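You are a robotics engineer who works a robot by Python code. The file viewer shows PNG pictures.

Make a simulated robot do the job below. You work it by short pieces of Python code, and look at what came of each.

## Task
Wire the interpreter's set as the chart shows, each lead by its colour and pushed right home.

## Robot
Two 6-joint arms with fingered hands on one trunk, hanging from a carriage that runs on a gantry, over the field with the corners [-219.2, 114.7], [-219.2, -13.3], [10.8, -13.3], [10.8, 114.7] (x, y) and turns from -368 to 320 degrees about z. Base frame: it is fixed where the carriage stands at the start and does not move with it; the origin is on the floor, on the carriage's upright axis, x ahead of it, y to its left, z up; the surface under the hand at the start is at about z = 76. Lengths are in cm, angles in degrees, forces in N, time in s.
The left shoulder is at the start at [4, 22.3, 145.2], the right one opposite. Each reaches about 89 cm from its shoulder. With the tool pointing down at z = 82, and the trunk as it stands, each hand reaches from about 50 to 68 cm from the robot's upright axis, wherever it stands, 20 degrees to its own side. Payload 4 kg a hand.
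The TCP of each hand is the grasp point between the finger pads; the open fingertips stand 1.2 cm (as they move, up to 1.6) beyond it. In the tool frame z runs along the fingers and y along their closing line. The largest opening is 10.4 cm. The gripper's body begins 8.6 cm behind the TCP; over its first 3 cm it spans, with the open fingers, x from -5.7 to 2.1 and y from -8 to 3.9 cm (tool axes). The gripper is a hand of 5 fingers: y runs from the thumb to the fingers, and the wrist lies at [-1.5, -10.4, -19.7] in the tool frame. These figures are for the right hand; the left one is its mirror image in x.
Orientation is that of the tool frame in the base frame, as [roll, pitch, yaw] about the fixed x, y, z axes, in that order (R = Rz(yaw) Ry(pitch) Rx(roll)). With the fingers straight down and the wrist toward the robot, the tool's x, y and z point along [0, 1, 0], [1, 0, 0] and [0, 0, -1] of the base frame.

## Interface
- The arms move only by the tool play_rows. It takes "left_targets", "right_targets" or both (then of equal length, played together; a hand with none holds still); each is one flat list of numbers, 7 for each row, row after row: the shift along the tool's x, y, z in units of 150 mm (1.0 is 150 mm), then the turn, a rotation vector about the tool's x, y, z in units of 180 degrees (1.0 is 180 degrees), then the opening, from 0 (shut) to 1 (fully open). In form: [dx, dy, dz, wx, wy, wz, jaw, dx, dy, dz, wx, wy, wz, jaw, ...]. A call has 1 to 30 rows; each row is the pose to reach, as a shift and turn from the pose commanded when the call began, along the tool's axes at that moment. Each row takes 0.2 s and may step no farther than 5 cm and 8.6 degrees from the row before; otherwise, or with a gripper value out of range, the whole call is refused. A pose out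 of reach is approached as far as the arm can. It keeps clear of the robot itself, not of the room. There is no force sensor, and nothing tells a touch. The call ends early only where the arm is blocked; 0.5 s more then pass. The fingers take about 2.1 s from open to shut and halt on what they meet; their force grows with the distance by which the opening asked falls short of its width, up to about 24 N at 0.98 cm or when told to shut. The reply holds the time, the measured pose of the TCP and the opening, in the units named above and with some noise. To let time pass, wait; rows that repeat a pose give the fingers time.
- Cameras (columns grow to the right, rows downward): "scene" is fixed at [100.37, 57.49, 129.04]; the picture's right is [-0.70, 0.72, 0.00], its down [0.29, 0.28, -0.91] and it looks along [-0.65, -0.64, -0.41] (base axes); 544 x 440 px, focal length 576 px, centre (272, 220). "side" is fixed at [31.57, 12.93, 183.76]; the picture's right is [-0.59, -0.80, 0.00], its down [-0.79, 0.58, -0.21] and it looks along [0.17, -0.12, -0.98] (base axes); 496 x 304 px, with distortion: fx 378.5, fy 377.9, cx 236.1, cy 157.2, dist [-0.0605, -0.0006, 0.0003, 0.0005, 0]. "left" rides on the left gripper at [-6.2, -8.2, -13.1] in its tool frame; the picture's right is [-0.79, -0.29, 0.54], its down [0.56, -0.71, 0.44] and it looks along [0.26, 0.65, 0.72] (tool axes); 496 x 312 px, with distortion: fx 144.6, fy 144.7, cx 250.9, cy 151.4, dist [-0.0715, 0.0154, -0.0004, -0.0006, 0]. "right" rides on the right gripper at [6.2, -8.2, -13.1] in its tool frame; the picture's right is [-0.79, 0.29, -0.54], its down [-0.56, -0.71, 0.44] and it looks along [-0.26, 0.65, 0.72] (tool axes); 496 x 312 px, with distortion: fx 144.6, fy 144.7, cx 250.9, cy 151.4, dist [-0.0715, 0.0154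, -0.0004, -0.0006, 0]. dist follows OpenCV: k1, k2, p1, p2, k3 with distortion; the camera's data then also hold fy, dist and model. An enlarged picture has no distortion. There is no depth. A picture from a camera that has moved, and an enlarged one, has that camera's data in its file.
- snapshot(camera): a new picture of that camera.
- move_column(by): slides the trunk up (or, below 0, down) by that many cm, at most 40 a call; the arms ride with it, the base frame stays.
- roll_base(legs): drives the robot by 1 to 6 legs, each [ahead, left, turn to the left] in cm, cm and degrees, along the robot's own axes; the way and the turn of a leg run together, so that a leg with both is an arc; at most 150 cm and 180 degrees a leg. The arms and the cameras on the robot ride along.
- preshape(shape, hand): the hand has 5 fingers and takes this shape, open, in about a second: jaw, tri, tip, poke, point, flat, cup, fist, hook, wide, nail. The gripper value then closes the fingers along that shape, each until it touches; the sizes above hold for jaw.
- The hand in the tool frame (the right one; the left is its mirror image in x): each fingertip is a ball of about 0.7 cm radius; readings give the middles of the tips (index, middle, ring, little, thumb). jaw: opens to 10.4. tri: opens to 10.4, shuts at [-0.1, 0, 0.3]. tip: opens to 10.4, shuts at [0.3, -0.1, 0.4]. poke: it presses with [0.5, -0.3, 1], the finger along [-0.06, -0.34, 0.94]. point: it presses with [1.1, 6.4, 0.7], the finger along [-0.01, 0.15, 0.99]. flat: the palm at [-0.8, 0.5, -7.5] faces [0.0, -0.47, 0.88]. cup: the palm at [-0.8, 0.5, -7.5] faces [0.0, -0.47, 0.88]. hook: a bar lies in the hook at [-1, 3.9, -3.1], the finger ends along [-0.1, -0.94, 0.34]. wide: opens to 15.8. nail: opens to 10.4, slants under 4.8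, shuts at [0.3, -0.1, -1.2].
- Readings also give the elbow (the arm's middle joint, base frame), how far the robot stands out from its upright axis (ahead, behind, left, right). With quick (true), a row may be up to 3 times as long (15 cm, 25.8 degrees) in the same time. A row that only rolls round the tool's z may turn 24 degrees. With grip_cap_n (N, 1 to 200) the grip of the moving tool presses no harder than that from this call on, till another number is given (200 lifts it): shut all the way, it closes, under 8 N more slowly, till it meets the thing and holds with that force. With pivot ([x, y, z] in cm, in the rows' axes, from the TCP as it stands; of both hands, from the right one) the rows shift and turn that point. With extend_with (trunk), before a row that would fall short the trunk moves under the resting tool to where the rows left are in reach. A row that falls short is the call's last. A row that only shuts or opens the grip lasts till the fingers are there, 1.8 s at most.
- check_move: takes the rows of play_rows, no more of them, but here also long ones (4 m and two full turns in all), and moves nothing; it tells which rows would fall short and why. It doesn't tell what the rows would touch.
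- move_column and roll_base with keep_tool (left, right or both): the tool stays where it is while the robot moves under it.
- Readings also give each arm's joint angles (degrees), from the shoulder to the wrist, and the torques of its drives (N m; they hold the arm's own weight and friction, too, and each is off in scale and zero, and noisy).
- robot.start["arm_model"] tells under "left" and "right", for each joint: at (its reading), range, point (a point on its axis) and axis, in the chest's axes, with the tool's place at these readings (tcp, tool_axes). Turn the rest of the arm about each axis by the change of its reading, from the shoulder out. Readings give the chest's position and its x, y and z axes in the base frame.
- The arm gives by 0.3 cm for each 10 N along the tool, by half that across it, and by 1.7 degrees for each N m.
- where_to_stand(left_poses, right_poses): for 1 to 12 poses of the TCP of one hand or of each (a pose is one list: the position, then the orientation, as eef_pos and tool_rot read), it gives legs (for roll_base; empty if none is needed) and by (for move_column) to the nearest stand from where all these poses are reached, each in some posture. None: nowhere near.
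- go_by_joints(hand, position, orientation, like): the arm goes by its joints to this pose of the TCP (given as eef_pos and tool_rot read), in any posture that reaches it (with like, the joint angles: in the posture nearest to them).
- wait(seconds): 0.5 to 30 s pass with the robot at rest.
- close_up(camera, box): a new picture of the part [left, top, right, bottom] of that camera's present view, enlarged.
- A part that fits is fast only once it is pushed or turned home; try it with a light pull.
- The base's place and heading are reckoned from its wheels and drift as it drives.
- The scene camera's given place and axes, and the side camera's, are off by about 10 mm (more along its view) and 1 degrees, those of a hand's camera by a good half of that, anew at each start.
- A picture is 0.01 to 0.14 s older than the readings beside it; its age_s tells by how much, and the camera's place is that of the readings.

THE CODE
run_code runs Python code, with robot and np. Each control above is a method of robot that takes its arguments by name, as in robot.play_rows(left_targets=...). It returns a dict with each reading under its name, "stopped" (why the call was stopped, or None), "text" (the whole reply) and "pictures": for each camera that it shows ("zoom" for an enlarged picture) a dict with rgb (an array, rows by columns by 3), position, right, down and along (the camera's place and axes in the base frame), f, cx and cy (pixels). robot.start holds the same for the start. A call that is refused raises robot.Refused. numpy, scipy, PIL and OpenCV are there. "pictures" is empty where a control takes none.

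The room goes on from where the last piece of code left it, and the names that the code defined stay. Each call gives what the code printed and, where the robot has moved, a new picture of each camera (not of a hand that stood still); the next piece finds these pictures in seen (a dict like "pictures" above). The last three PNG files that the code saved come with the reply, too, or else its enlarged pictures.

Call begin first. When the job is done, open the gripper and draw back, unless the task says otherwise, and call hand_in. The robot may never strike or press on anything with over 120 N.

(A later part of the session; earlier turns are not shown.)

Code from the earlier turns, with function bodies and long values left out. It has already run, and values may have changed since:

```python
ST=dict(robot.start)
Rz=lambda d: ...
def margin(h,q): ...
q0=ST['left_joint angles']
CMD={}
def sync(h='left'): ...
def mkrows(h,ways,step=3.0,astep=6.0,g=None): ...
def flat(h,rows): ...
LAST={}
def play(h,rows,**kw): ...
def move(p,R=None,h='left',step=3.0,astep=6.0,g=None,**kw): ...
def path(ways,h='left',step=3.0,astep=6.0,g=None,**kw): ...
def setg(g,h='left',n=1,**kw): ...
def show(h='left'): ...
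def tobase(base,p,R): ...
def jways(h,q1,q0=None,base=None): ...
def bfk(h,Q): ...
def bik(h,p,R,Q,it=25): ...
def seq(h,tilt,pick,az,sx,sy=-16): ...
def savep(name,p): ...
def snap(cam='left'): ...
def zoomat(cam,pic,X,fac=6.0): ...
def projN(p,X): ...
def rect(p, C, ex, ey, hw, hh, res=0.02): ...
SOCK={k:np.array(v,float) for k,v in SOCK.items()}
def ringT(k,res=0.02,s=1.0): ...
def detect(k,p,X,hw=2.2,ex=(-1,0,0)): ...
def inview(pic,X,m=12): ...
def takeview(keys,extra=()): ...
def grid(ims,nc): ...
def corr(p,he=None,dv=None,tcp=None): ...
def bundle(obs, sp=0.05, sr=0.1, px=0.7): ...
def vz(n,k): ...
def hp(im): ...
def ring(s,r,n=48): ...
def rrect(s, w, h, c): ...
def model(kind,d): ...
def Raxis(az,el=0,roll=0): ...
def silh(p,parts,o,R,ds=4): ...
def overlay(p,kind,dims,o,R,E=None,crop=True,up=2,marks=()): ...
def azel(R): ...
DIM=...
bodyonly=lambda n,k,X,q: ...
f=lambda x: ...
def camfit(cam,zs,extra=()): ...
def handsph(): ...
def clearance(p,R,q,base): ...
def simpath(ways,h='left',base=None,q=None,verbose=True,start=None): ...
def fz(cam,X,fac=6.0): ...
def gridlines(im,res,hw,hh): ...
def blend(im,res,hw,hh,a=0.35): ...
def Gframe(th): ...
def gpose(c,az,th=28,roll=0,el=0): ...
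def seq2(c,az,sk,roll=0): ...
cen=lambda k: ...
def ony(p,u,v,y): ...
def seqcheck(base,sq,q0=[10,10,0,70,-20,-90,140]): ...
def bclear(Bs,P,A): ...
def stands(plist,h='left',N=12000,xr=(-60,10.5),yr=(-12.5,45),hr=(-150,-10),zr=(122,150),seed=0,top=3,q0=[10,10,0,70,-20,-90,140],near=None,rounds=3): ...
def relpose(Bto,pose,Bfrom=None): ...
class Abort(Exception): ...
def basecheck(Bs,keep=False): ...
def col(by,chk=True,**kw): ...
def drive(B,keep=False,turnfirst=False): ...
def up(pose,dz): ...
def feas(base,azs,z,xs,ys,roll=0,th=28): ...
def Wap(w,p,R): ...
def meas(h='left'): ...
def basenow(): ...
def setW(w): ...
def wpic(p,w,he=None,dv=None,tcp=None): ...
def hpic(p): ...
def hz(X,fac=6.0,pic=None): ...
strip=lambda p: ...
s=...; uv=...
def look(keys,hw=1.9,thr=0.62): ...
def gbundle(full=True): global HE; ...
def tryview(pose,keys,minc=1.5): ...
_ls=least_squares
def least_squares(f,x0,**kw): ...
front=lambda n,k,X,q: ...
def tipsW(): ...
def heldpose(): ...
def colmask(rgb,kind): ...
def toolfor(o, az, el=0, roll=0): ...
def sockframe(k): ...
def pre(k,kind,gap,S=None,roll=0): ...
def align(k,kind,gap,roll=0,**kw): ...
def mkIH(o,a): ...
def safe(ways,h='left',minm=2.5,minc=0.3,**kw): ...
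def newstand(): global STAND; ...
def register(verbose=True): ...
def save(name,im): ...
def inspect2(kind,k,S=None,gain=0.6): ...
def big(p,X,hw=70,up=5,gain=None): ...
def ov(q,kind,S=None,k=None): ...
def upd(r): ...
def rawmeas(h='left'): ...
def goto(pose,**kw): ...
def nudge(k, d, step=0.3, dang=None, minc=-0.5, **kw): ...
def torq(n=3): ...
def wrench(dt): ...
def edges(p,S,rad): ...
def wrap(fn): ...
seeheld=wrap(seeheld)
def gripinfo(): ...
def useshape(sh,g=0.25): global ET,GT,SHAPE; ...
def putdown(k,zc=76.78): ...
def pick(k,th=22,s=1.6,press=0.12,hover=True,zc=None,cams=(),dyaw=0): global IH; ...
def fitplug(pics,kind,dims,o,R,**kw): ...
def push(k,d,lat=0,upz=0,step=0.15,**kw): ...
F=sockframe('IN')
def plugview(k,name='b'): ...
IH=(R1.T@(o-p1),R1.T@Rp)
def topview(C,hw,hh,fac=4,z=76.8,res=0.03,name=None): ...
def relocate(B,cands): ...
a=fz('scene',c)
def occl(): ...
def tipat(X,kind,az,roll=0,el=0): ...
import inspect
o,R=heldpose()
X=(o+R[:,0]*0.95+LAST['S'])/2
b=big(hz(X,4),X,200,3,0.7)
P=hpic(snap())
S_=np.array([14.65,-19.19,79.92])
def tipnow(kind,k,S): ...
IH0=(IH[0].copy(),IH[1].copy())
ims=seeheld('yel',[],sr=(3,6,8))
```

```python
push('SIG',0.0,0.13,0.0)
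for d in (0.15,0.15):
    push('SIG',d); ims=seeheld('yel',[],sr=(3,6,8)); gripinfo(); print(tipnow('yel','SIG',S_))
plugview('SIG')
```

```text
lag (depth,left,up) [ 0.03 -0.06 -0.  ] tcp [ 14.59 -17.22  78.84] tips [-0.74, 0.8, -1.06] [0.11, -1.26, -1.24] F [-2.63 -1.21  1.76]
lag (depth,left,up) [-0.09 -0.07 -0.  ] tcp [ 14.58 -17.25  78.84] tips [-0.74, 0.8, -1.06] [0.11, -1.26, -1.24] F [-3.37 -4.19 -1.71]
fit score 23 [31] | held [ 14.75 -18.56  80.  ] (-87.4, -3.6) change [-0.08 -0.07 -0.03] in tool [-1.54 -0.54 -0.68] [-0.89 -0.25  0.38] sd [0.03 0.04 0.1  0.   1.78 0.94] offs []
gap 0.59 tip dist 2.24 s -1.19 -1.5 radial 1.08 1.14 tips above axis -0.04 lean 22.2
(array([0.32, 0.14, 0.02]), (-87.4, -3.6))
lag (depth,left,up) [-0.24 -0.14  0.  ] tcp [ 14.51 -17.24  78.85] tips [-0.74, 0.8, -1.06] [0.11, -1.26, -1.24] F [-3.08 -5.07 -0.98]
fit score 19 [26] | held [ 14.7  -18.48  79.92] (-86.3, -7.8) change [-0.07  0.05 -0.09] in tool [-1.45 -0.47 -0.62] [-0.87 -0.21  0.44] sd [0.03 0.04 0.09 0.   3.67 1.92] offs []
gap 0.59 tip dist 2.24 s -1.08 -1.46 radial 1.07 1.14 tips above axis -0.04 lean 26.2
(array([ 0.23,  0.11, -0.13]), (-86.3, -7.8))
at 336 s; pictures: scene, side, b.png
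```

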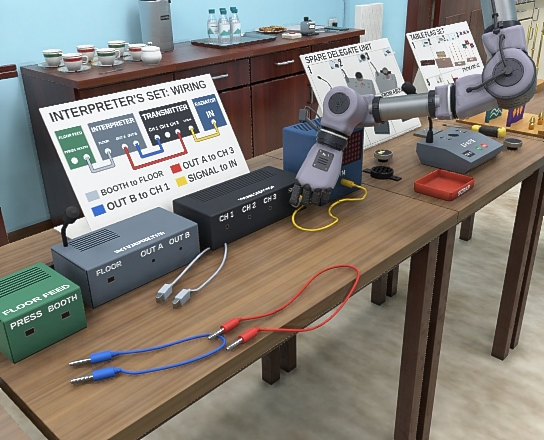

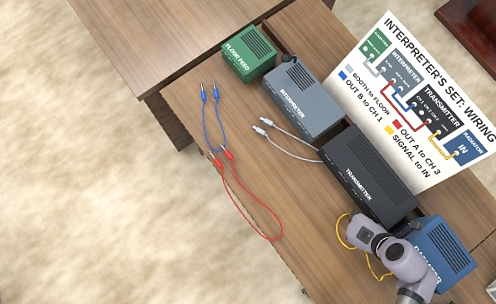

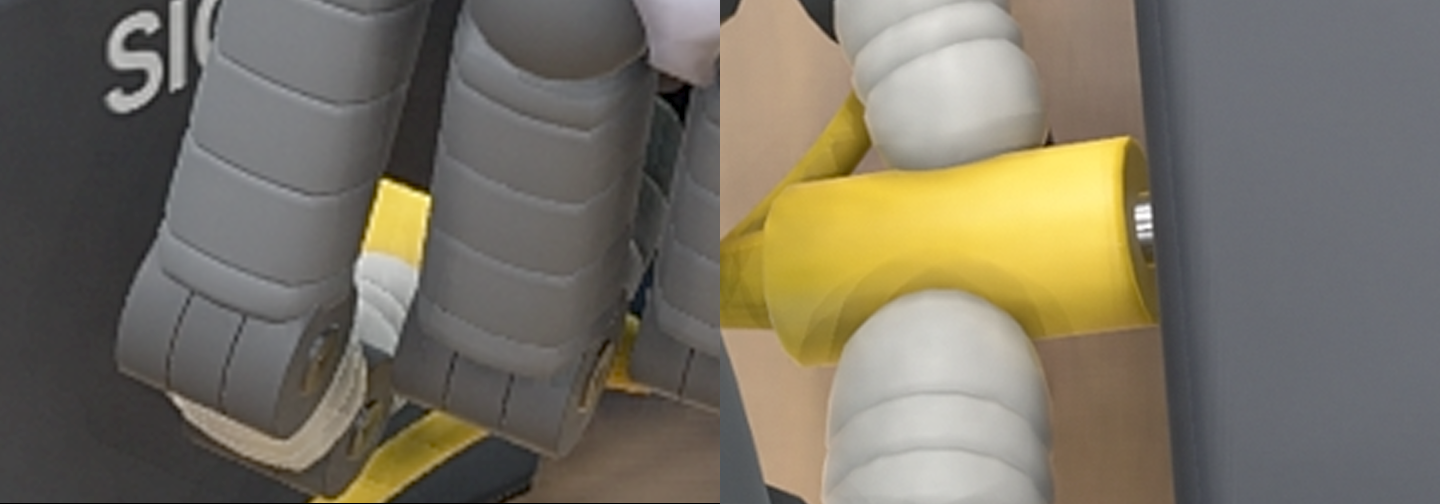

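```python
push('SIG',-0.15)
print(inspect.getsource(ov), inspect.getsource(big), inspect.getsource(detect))
# socket as the scene camera saw it when free
q0=LAST['pics'][1]
s,uv,im,scl=detect('SIG',q0,SOCK['SIG'],1.5,Rz(0)@[-1,0,0]); print(s,uv,projN(q0,SOCK['SIG']))
Ssc=_ls(lambda X:np.r_[projN(q0,X)-uv,(X[1]+19.15)*100,(X[0]-14.6)*100],SOCK['SIG']).x; print(Ssc)
a=big(fz('scene',Ssc),Ssc+[0,1,0],70,8,0.7)
ims=[overlay(a,*DIM['yel'],Ssc+[0,0.95-0.3,0],Raxis(-90),crop=False,up=1,marks=[Ssc])]
save('a',ims[0])
```

```text
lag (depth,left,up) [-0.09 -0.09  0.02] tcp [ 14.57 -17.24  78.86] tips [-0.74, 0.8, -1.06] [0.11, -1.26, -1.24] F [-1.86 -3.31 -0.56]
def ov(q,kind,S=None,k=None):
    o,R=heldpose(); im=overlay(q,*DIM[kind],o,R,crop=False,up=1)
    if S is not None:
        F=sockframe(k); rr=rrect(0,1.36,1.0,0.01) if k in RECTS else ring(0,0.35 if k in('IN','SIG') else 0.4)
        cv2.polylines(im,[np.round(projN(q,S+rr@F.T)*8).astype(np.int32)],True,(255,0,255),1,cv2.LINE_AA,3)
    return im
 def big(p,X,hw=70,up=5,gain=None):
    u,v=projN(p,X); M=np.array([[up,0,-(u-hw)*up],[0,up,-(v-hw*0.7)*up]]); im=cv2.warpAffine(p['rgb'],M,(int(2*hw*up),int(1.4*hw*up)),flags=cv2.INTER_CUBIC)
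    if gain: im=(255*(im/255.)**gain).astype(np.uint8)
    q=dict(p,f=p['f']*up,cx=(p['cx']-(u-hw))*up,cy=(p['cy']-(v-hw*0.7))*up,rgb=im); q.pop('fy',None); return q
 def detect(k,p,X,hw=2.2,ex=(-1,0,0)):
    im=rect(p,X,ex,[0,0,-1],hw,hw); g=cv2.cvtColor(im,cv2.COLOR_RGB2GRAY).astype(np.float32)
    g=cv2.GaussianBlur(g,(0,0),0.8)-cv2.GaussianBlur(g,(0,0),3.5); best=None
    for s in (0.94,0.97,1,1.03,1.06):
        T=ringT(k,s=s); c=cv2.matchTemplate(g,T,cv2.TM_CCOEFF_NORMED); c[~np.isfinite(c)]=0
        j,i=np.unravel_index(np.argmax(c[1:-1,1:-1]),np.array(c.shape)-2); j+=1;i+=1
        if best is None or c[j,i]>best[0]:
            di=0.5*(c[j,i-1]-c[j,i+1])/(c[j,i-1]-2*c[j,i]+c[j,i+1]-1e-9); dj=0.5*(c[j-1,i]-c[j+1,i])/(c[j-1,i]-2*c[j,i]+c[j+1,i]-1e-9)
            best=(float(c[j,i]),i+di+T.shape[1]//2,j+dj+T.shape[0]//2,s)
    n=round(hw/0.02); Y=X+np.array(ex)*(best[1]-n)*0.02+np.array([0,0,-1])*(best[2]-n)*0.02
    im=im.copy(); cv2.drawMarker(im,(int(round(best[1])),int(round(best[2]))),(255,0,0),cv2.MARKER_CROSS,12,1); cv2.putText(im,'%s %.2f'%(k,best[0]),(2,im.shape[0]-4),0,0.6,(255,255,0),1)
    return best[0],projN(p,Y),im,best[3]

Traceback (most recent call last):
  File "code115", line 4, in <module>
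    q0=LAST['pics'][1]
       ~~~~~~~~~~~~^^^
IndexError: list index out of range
at 336 s; pictures: scene, side
```

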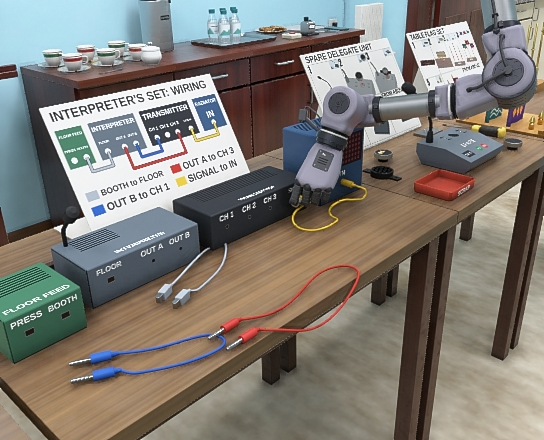

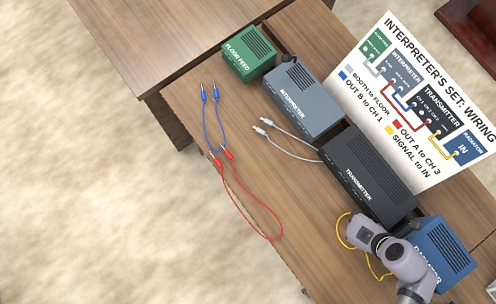

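```python
q0=LAST['ab'][1]
s,uv,im,scl=detect('SIG',q0,SOCK['SIG'],1.5,Rz(0)@[-1,0,0]); print(s,uv,projN(q0,SOCK['SIG']))
Ssc=_ls(lambda X:np.r_[projN(q0,X)-uv,(X[1]+19.15)*100,(X[0]-14.6)*100],SOCK['SIG']).x; print(Ssc)
a=big(fz('scene',Ssc),Ssc+[0,1,0],70,8,0.7)
im=overlay(a,*DIM['yel'],Ssc+[0,0.95-0.3,0],Raxis(-90),crop=False,up=1,marks=[Ssc])
save('a',im)
```

```text
0.8551765084266663 [29.28 14.06] [28.31 14.26]
[ 14.59 -19.14  80.13]
at 336 s; pictures: a.png
```

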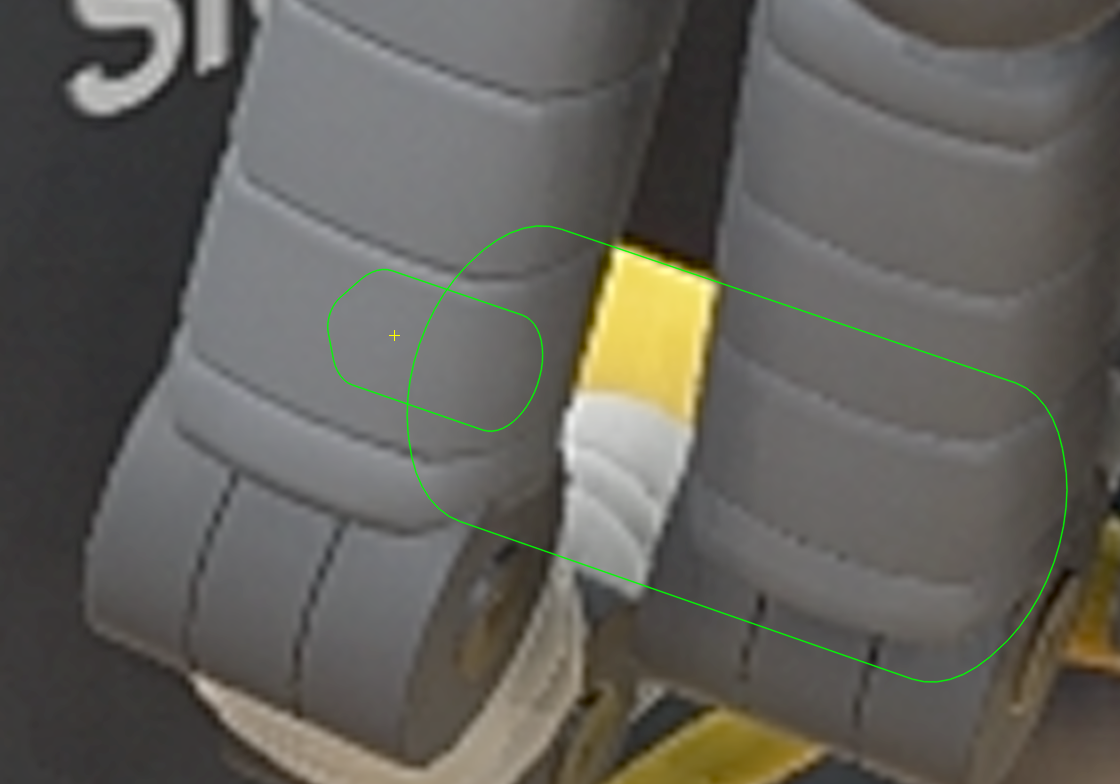

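```python
setg(0.0,n=3,grip_cap_n=30)
ims=seeheld('yel',[],sr=(3,6,8)); gripinfo(); print(tipnow('yel','SIG',S_), ST['left_fingertips'][0], ST['left_fingertips'][4])
push('SIG',0.0)
def sceneov(k,Ssc,kind,depth):
    l=DIM[kind][1][3 if kind=='grey' else 2]; F=sockframe(k)
    a=big(fz('scene',Ssc),Ssc-F[:,0],90,4,0.7)
    return overlay(a,*DIM[kind],Ssc-F[:,0]*(l-depth),F,crop=False,up=1,marks=[Ssc])
def pv2(k,Ssc,kind,depth,name='b'):
    F=sockframe(k); b=big(hz(Ssc),Ssc-F[:,0]*1.5,150,2.4,0.8)
    save(name,grid([sceneov(k,Ssc,kind,depth),ov(b,kind)],2))
pv2('SIG',Ssc,'yel',0.3)
```

```text
fit score 22 [29] | held [ 14.78 -18.53  79.89] (-87.1, -12.5) change [-0.01  0.01 -0.1 ] in tool [-1.4  -0.46 -0.53] [-0.83 -0.2   0.52] sd [0.02 0.03 0.08 0.   2.86 1.5 ] offs []
gap 0.58 tip dist 2.18 s -1.16 -1.67 radial 1.05 1.07 tips above axis 0.05 lean 31.0
(array([ 0.27,  0.18, -0.24]), (-87.1, -12.5)) [-0.72, 0.79, -1.2] [0.23, -1.16, -1.42]
lag (depth,left,up) [-0.02 -0.03  0.07] tcp [ 14.62 -17.32  78.92] tips [-0.72, 0.79, -1.2] [0.23, -1.16, -1.42] F [-3.36 -4.39 -1.32]
at 337 s; pictures: scene, side, b.png
```

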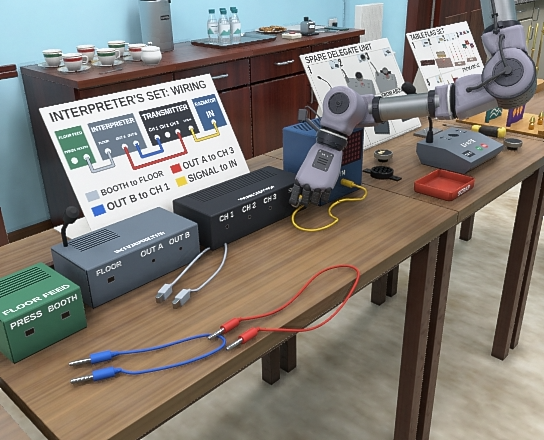

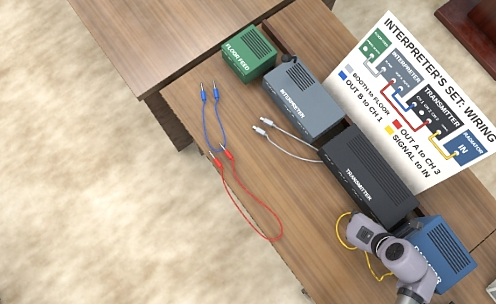

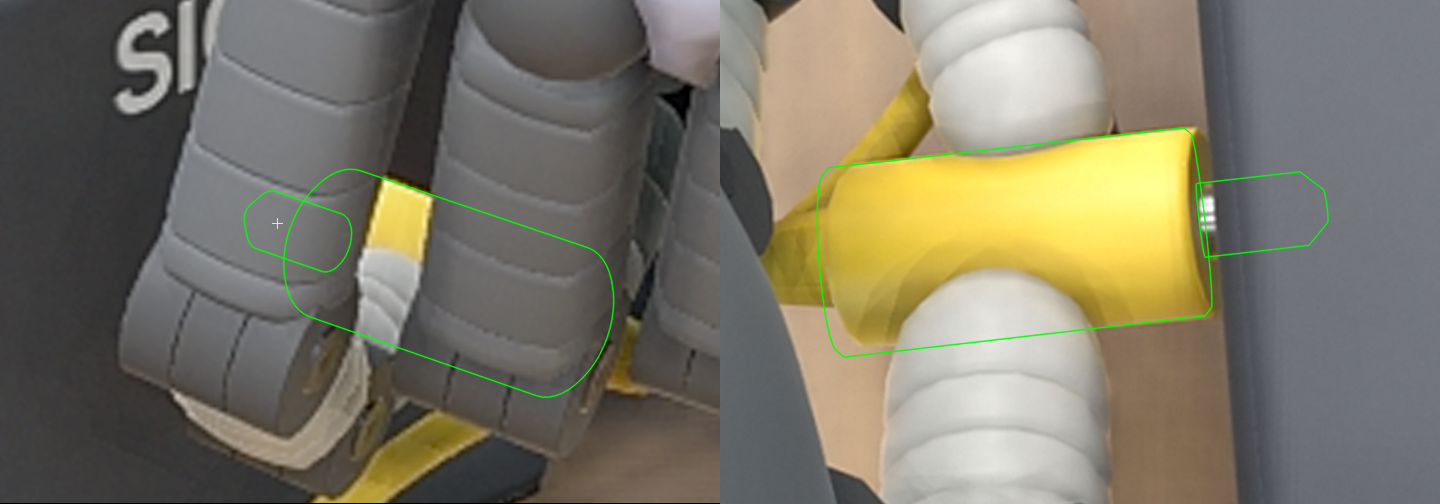

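```python
def levelfit(kind,k,S,z=None):
    global IH
    snap(); o,R=heldpose(); az=azel(R)[0]; R=Raxis(az,0,0); o=o.copy(); o[2]=S[2] if z is None else z
    p,Rt=meas(); IH=(Rt.T@(o-p),Rt.T@R)
    ims=seeheld(kind,[],sr=(1,0.3,8),sp=(.3,.3,.03)); print(tipnow(kind,k,S)); return ims
S_=np.array([14.65,-19.19,79.95])
ims=levelfit('yel','SIG',S_); gripinfo()
for d in (0.2,0.2):
    push('SIG',d); ims+=levelfit('yel','SIG',S_); gripinfo()
save('a',grid(ims,3))
pv2('SIG',Ssc,'yel',0.5)
```

```text
fit score 21 [29] | held [ 14.77 -18.43  79.95] (-90.5, -0.0) change [-0.1  -0.01  0.  ] in tool [-1.32 -0.46 -0.62] [-0.89 -0.32  0.33] sd [0.01 0.01 0.03 0.   0.3  0.37] offs []
(array([0.19, 0.11, 0.  ]), (-90.5, -0.0))
gap 0.57 tip dist 2.18 s -1.12 -1.42 radial 1.0 1.23 tips above axis 0.28 lean 19.2
lag (depth,left,up) [-0.2  -0.04  0.08] tcp [ 14.62 -17.34  78.92] tips [-0.72, 0.79, -1.2] [0.23, -1.16, -1.42] F [-2.52 -3.94 -1.2 ]
fit score 20 [29] | held [ 14.77 -18.43  79.95] (-90.5, -0.0) change [-0.03  0.    0.  ] in tool [-1.3  -0.45 -0.63] [-0.89 -0.32  0.33] sd [0.01 0.01 0.03 0.   0.3  0.38] offs []
(array([0.19, 0.11, 0.  ]), (-90.5, -0.0))
gap 0.57 tip dist 2.18 s -1.09 -1.39 radial 0.99 1.24 tips above axis 0.28 lean 19.2
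lag (depth,left,up) [-0.26 -0.03 -0.12] tcp [ 14.62 -17.47  78.72] tips [-0.72, 0.79, -1.2] [0.23, -1.16, -1.42] F [-2.42 -9.26 -3.8 ]
fit score 16 [28] | held [ 14.73 -18.56  79.95] (-90.7, -0.0) change [-0.   -0.05 -0.  ] in tool [-1.32 -0.53 -0.81] [-0.89 -0.33  0.33] sd [0.01 0.01 0.03 0.   0.3  0.41] offs []
(array([ 0.32,  0.07, -0.  ]), (-90.7, -0.0))
gap 0.54 tip dist 2.18 s -1.1 -1.37 radial 1.04 1.14 tips above axis 0.1 lean 19.1
at 338 s; pictures: scene, side, a.png, b.png
```

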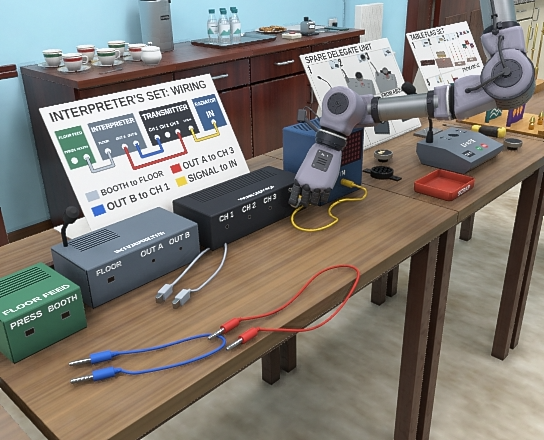

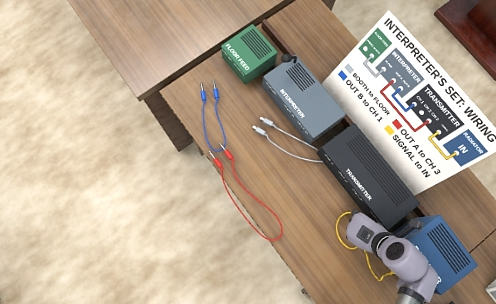

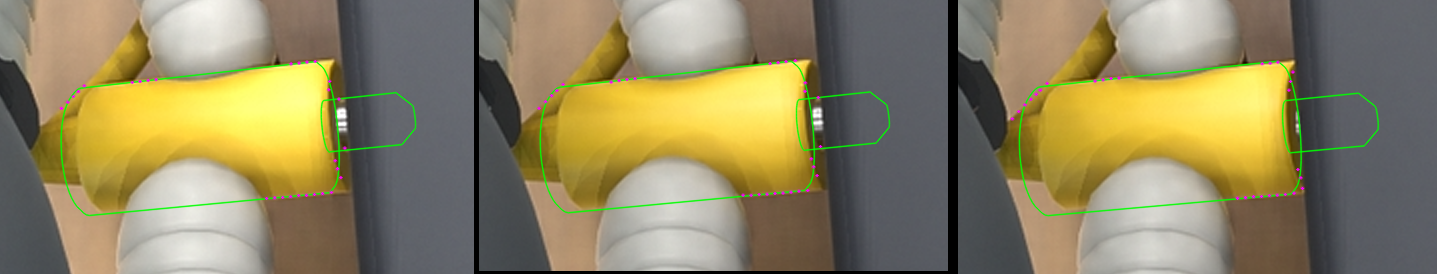

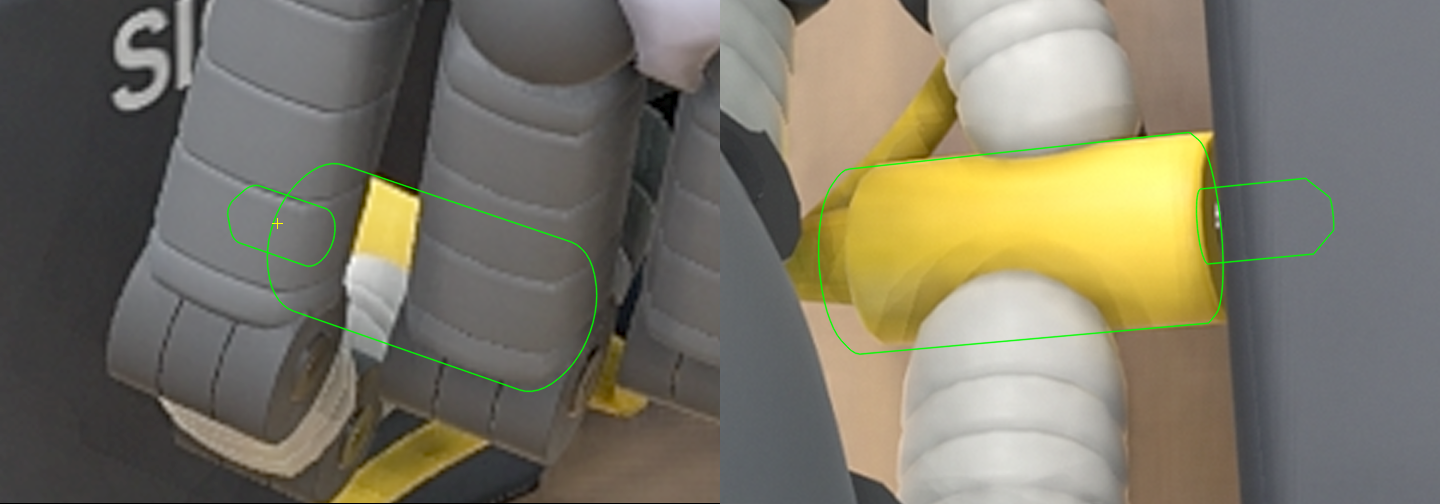

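```python
push('SIG',0.0,0,0.12)
ims=[]
for d in (0.2,0.2):
    push('SIG',d); o,R=heldpose(); ims.append(big(hz(Ssc),Ssc+[0,1.5,0],150,2.0,0.8)['rgb'])
save('a',grid(ims,2))
pv2('SIG',Ssc,'yel',0.9)
```

```text
lag (depth,left,up) [-0.16  0.03 -0.13] tcp [ 14.69 -17.58  78.83] tips [-0.72, 0.79, -1.2] [0.23, -1.16, -1.42] F [-3.44 -6.83 -1.57]
lag (depth,left,up) [-0.41 -0.03 -0.15] tcp [ 14.63 -17.52  78.81] tips [-0.72, 0.79, -1.2] [0.23, -1.16, -1.42] F [ -1.1  -10.91  -5.07]
lag (depth,left,up) [-0.49  0.05 -0.17] tcp [ 14.7  -17.64  78.79] tips [-0.72, 0.79, -1.2] [0.39, -1.19, -1.37] F [-3.91 -9.71 -1.58]
at 340 s; pictures: scene, side, a.png, b.png
```

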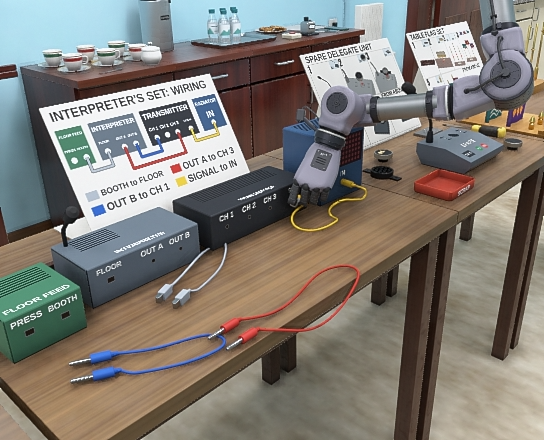

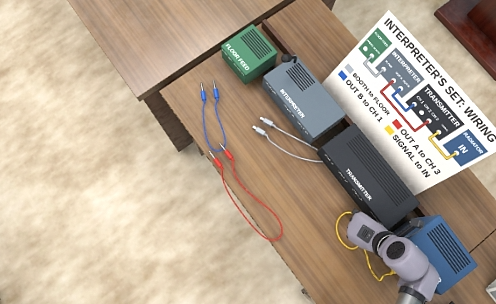

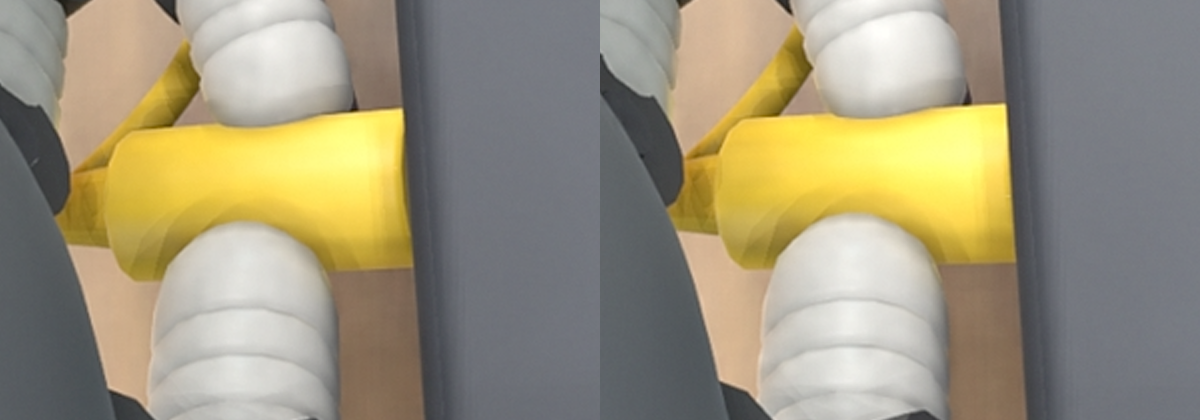

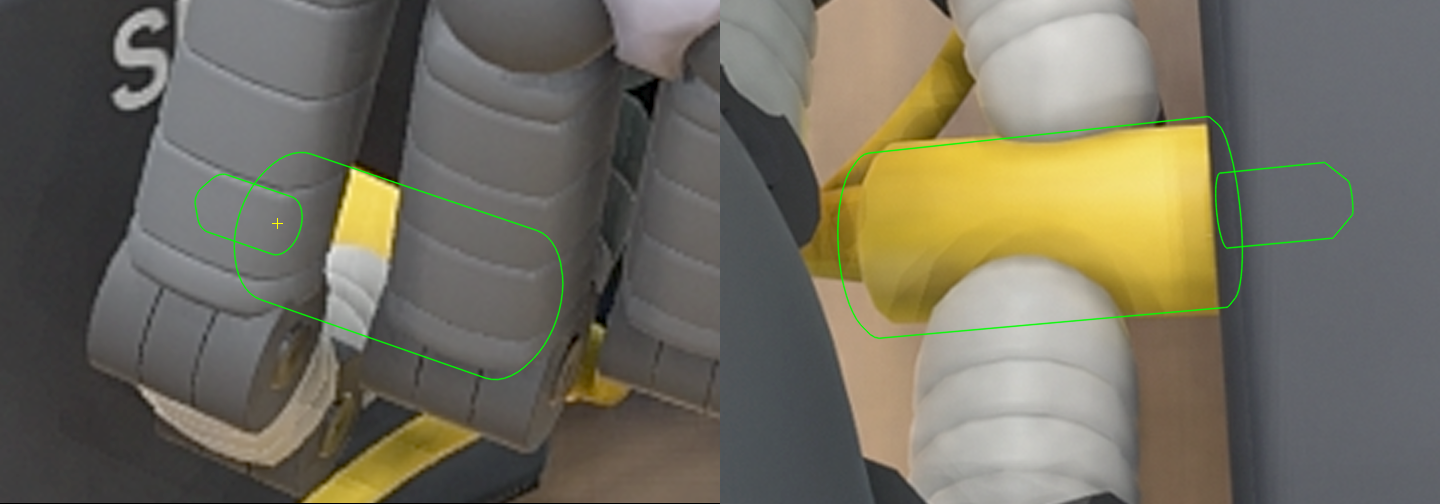

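```python
ims=[]
for d in (0.2,0.2):
    push('SIG',d,-0.03,0.04); ims.append(big(hz(Ssc),Ssc+[0,1.5,0],150,2.0,0.8)['rgb'])
save('a',grid(ims,2))
pv2('SIG',Ssc,'yel',0.95)
```

```text
lag (depth,left,up) [-0.32 -0.08 -0.04] tcp [ 14.54 -18.02  78.96] tips [-0.72, 0.79, -1.2] [0.2, -1.17, -1.38] F [ -1.77 -10.61  -3.54]
lag (depth,left,up) [-0.55 -0.05 -0.1 ] tcp [ 14.54 -17.98  78.94] tips [-0.72, 0.79, -1.2] [0.18, -1.22, -1.3] F [ -0.79 -12.36  -4.07]
at 342 s; pictures: scene, left, side, a.png, b.png
```

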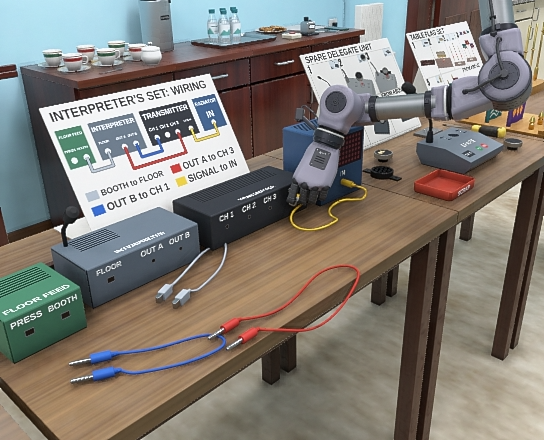

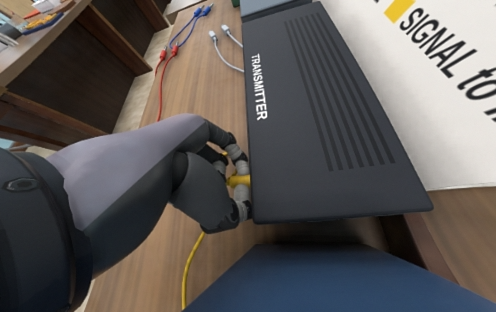

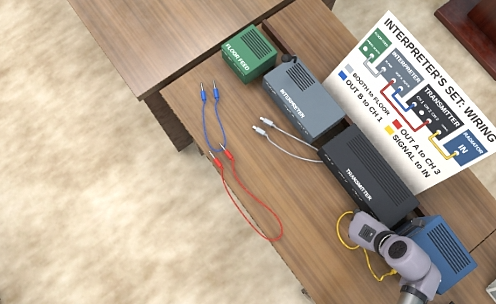

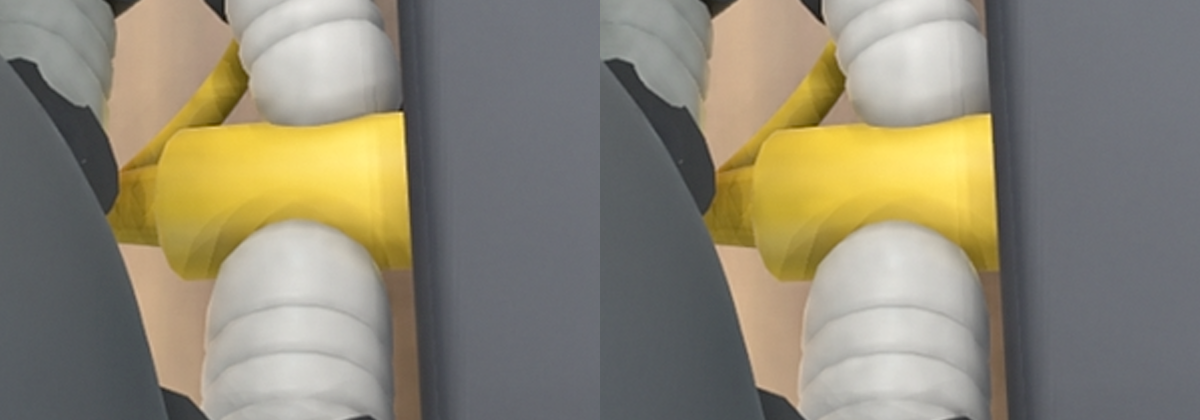

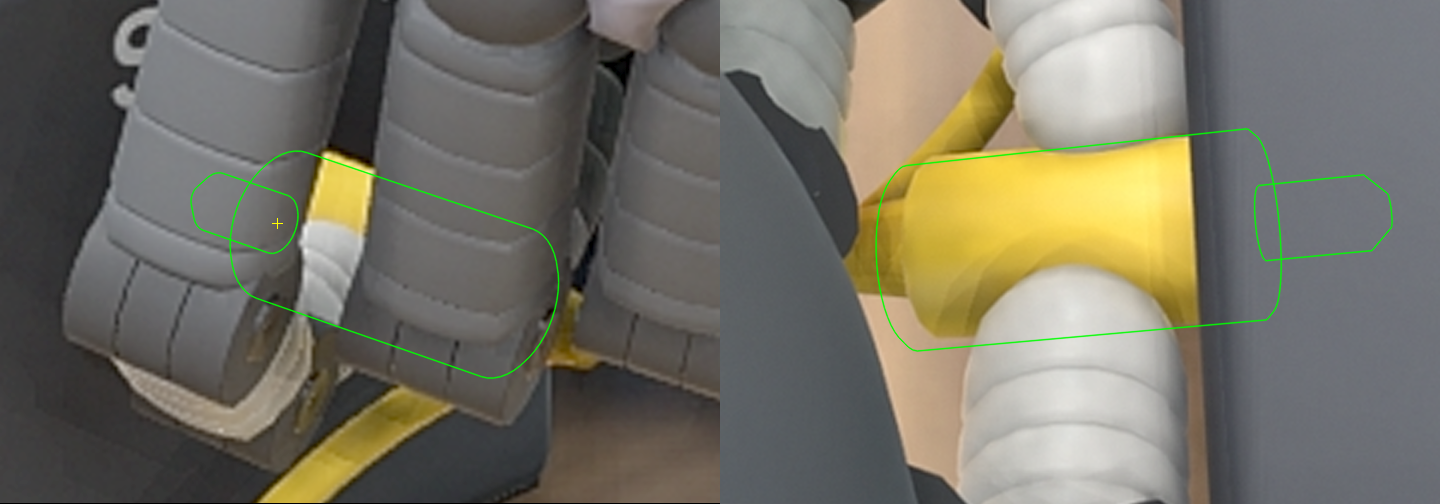

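```python
push('SIG',-0.55,0.0,-0.08); push('SIG',-0.2); push('SIG',0.15)
setg(0.25,n=2,grip_cap_n=200)
nudge('SIG',[-3,0,2.5],step=0.8)
nudge('SIG',[-3,0,1.5],step=1.5)
pv2('SIG',Ssc,'yel',0.95)
plugview('SIG','a')
```

```text
lag (depth,left,up) [-0.07 -0.05 -0.09] tcp [ 14.54 -17.92  78.87] tips [-0.72, 0.79, -1.2] [0.09, -1.11, -1.3] F [-3.22 -4.71 -0.4 ]
lag (depth,left,up) [ 0.12 -0.15 -0.15] tcp [ 14.45 -17.9   78.81] tips [-0.73, 0.85, -1.07] [0.09, -1.11, -1.3] F [-3.71 -1.14  0.61]
lag (depth,left,up) [-0.11 -0.09 -0.23] tcp [ 14.51 -17.83  78.73] tips [-0.73, 0.86, -1.16] [0.09, -1.11, -1.3] F [-3.2  -4.43 -2.36]
sim: margin 33.2 err 0.0 q [-31.  41. 111.   9. -66. 110.] clear (1.2, 'wrist', 'rad')
sim: margin 24.3 err 0.01 q [-42.  53. 115.  11. -61. 122.] clear (3.5, 'thumb', 'rad')
at 348 s; pictures: scene, left, side, b.png, a.png
```

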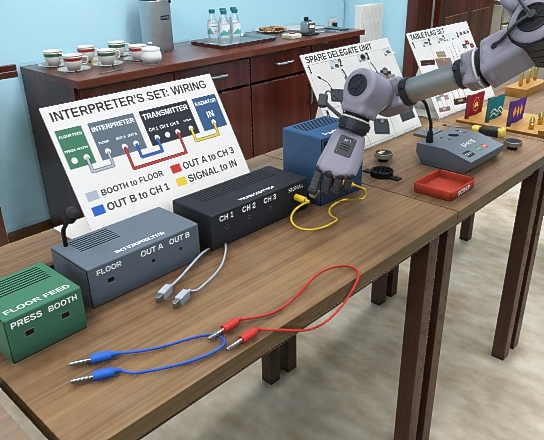

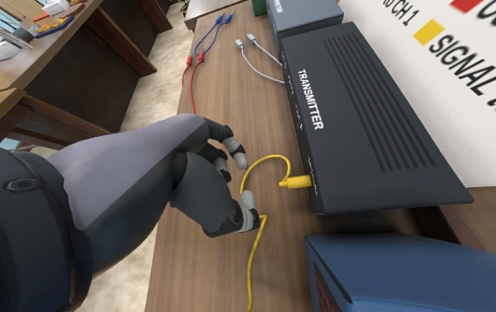

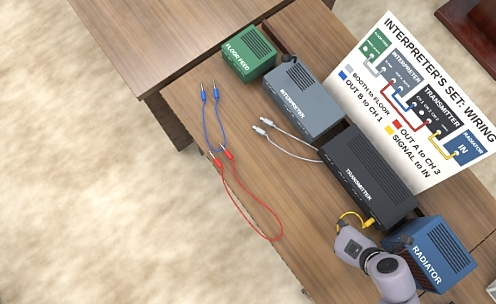

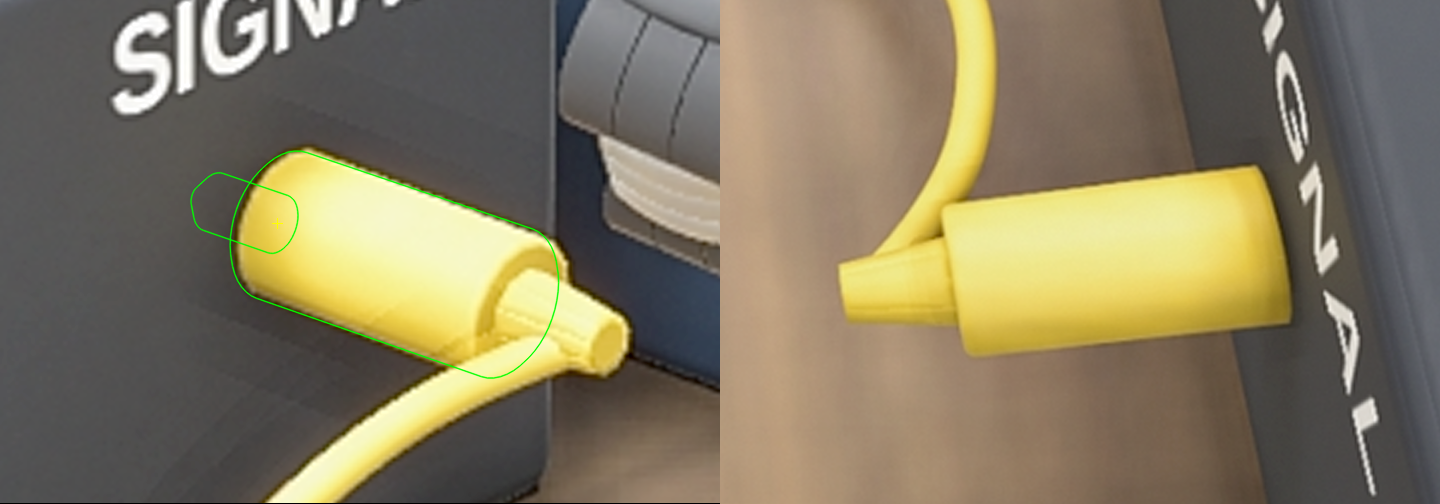

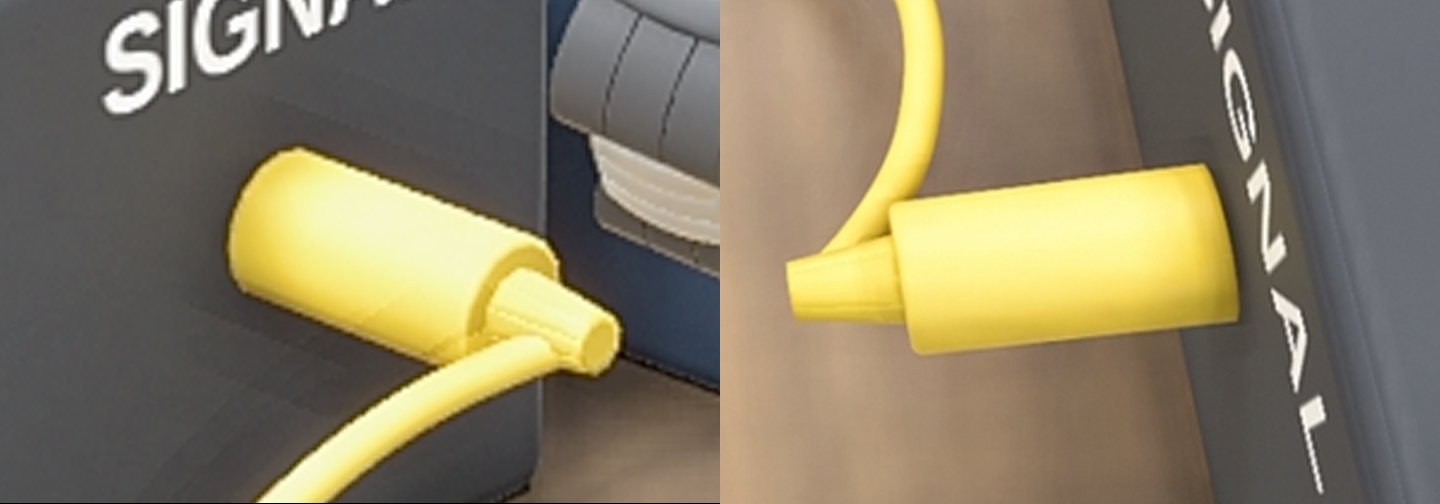

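```python
def gapview(k,off=0.35,name='a',dz=0):
    P=hpic(snap()); F=sockframe(k); d=-(F[:,0]@(P['position']-SOCK[k]))
    nudge(k,[d-off,0,dz],step=1.2,minc=0.5)
    P=hpic(snap()); print('cam off face',-(F[:,0]@(P['position']-SOCK[k])),'dist',np.linalg.norm(P['position']-SOCK[k]))
    b=big(hz(SOCK[k]),SOCK[k]-F[:,0]*0.5,100,5,0.7); save(name,b['rgb'])
gapview('SIG')
```

```text
sim: margin 30.2 err 0.0 q [-33.  45. 114.  11. -67. 114.] clear (2.6, 'thumb', 'rad')
cam off face 0.1771330253115238 dist 19.095952300407653
at 349 s; pictures: scene, left, side, a.png
```

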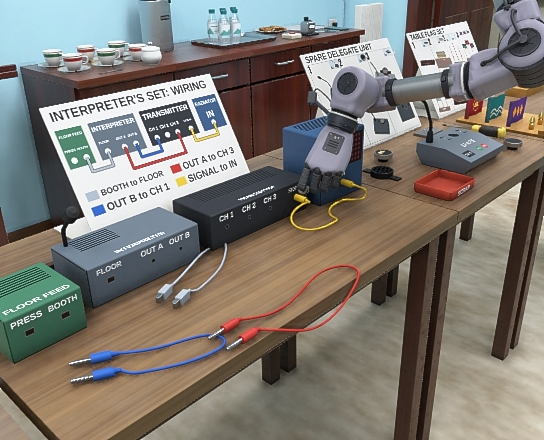

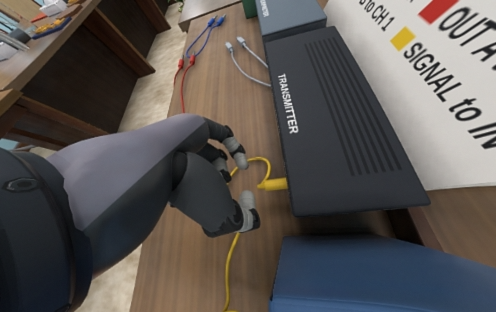

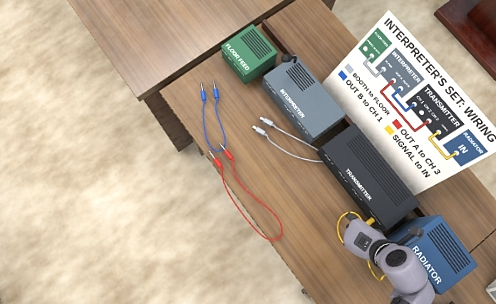

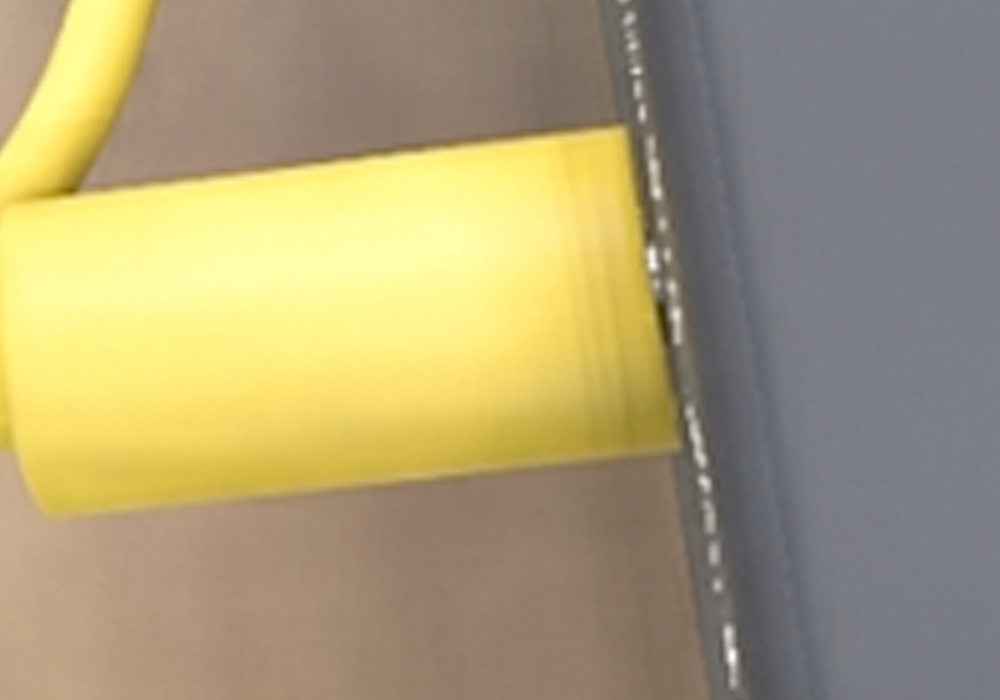

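```python
p,R=CMD['left']; P=hpic(snap()); off=P['position']-p
# camera above IN, in the plane of its face
for tz in (86,88):
  for dx in (0,2):
    tgt=np.array([SOCK['IN'][0]-3.5+dx,SOCK['IN'][1]+0.2,0])-off; tgt[2]=tz
    print(tz,dx,tgt); simpath([(p+[0,3,3],R),(np.array([tgt[0],tgt[1]+2,tz]),R),(tgt,R)])
```

```text
86 0 [  0.59 -12.39  86.  ]
sim: margin 6.3 err 0.26 q [-45.  23. 134.  -9. -77. 106.] clear (3.1, 'thumb', 'rad')
86 2 [  2.59 -12.39  86.  ]
sim: margin 6.5 err 0.26 q [-45.  30. 132.  -5. -76. 112.] clear (3.1, 'thumb', 'rad')
88 0 [  0.59 -12.39  88.  ]
sim: margin 0.0 err 14.95 q [-66.  98. 141.  -7. -76. 172.] clear (3.1, 'thumb', 'rad')
88 2 [  2.59 -12.39  88.  ]
sim: margin 0.0 err 10.98 q [-66.  93. 138.  -5. -70. 172.] clear (3.1, 'thumb', 'rad')
at 349 s; pictures: none, as the robot has not moved
```

```python
nudge('SIG',[-2,0,0],step=1.5)
col(6)
p,R=CMD['left']
tgt=np.array([2.0,-12.39,86.])
safe([(np.array([tgt[0],tgt[1]+2,87]),R),(tgt,R)],minc=1.5)
P=hpic(snap()); F=sockframe('IN'); print('cam off face',-(F[:,0]@(P['position']-SOCK['IN'])),np.linalg.norm(P['position']-SOCK['IN']))
b=big(hz(SOCK['IN']),SOCK['IN']-F[:,0]*0.5,100,5,0.7); save('a',b['rgb'])
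```

```text
sim: margin 26.6 err 0.01 q [-39.  51. 114.  11. -62. 120.] clear (4.1, 'thumb', 'rad')
basecheck (np.float64(-2.1), 'tcp', 'low') 999
Traceback (most recent call last):
  File "code124", line 2, in <module>
    col(6)
    ~~~^^^
  File "code31", line 24, in col
    if c<0.5 or mm<2: raise Abort('column')
                      ^^^^^^^^^^^^^^^^^^^^^
Abort: column
at 350 s; pictures: scene, left, side
```

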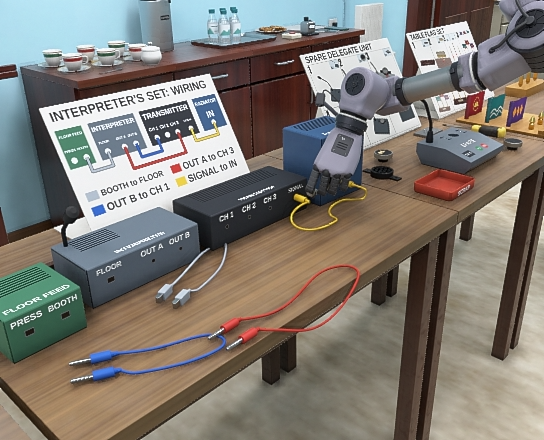

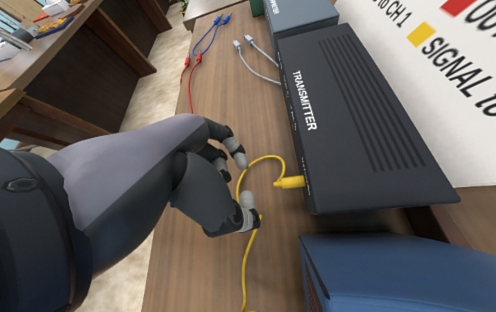

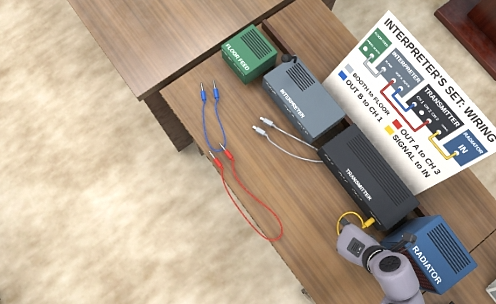

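```python
col(6,False)
p,R=CMD['left']
tgt=np.array([2.0,-12.39,86.])
safe([(np.array([tgt[0],tgt[1]+2,87]),R),(tgt,R)],minc=1.5)
P=hpic(snap()); F=sockframe('IN'); print('cam off face',-(F[:,0]@(P['position']-SOCK['IN'])),np.linalg.norm(P['position']-SOCK['IN']))
b=big(hz(SOCK['IN']),SOCK['IN']-F[:,0]*0.5,100,5,0.7); save('a',b['rgb'])
```

```text
sim: margin 19.9 err 0.0 q [-41.  20. 122. -10. -68. 105.] clear (3.1, 'thumb', 'rad')
cam off face 0.5552709255655689 22.06102894865227
at 353 s; pictures: scene, right, left, side, a.png
```

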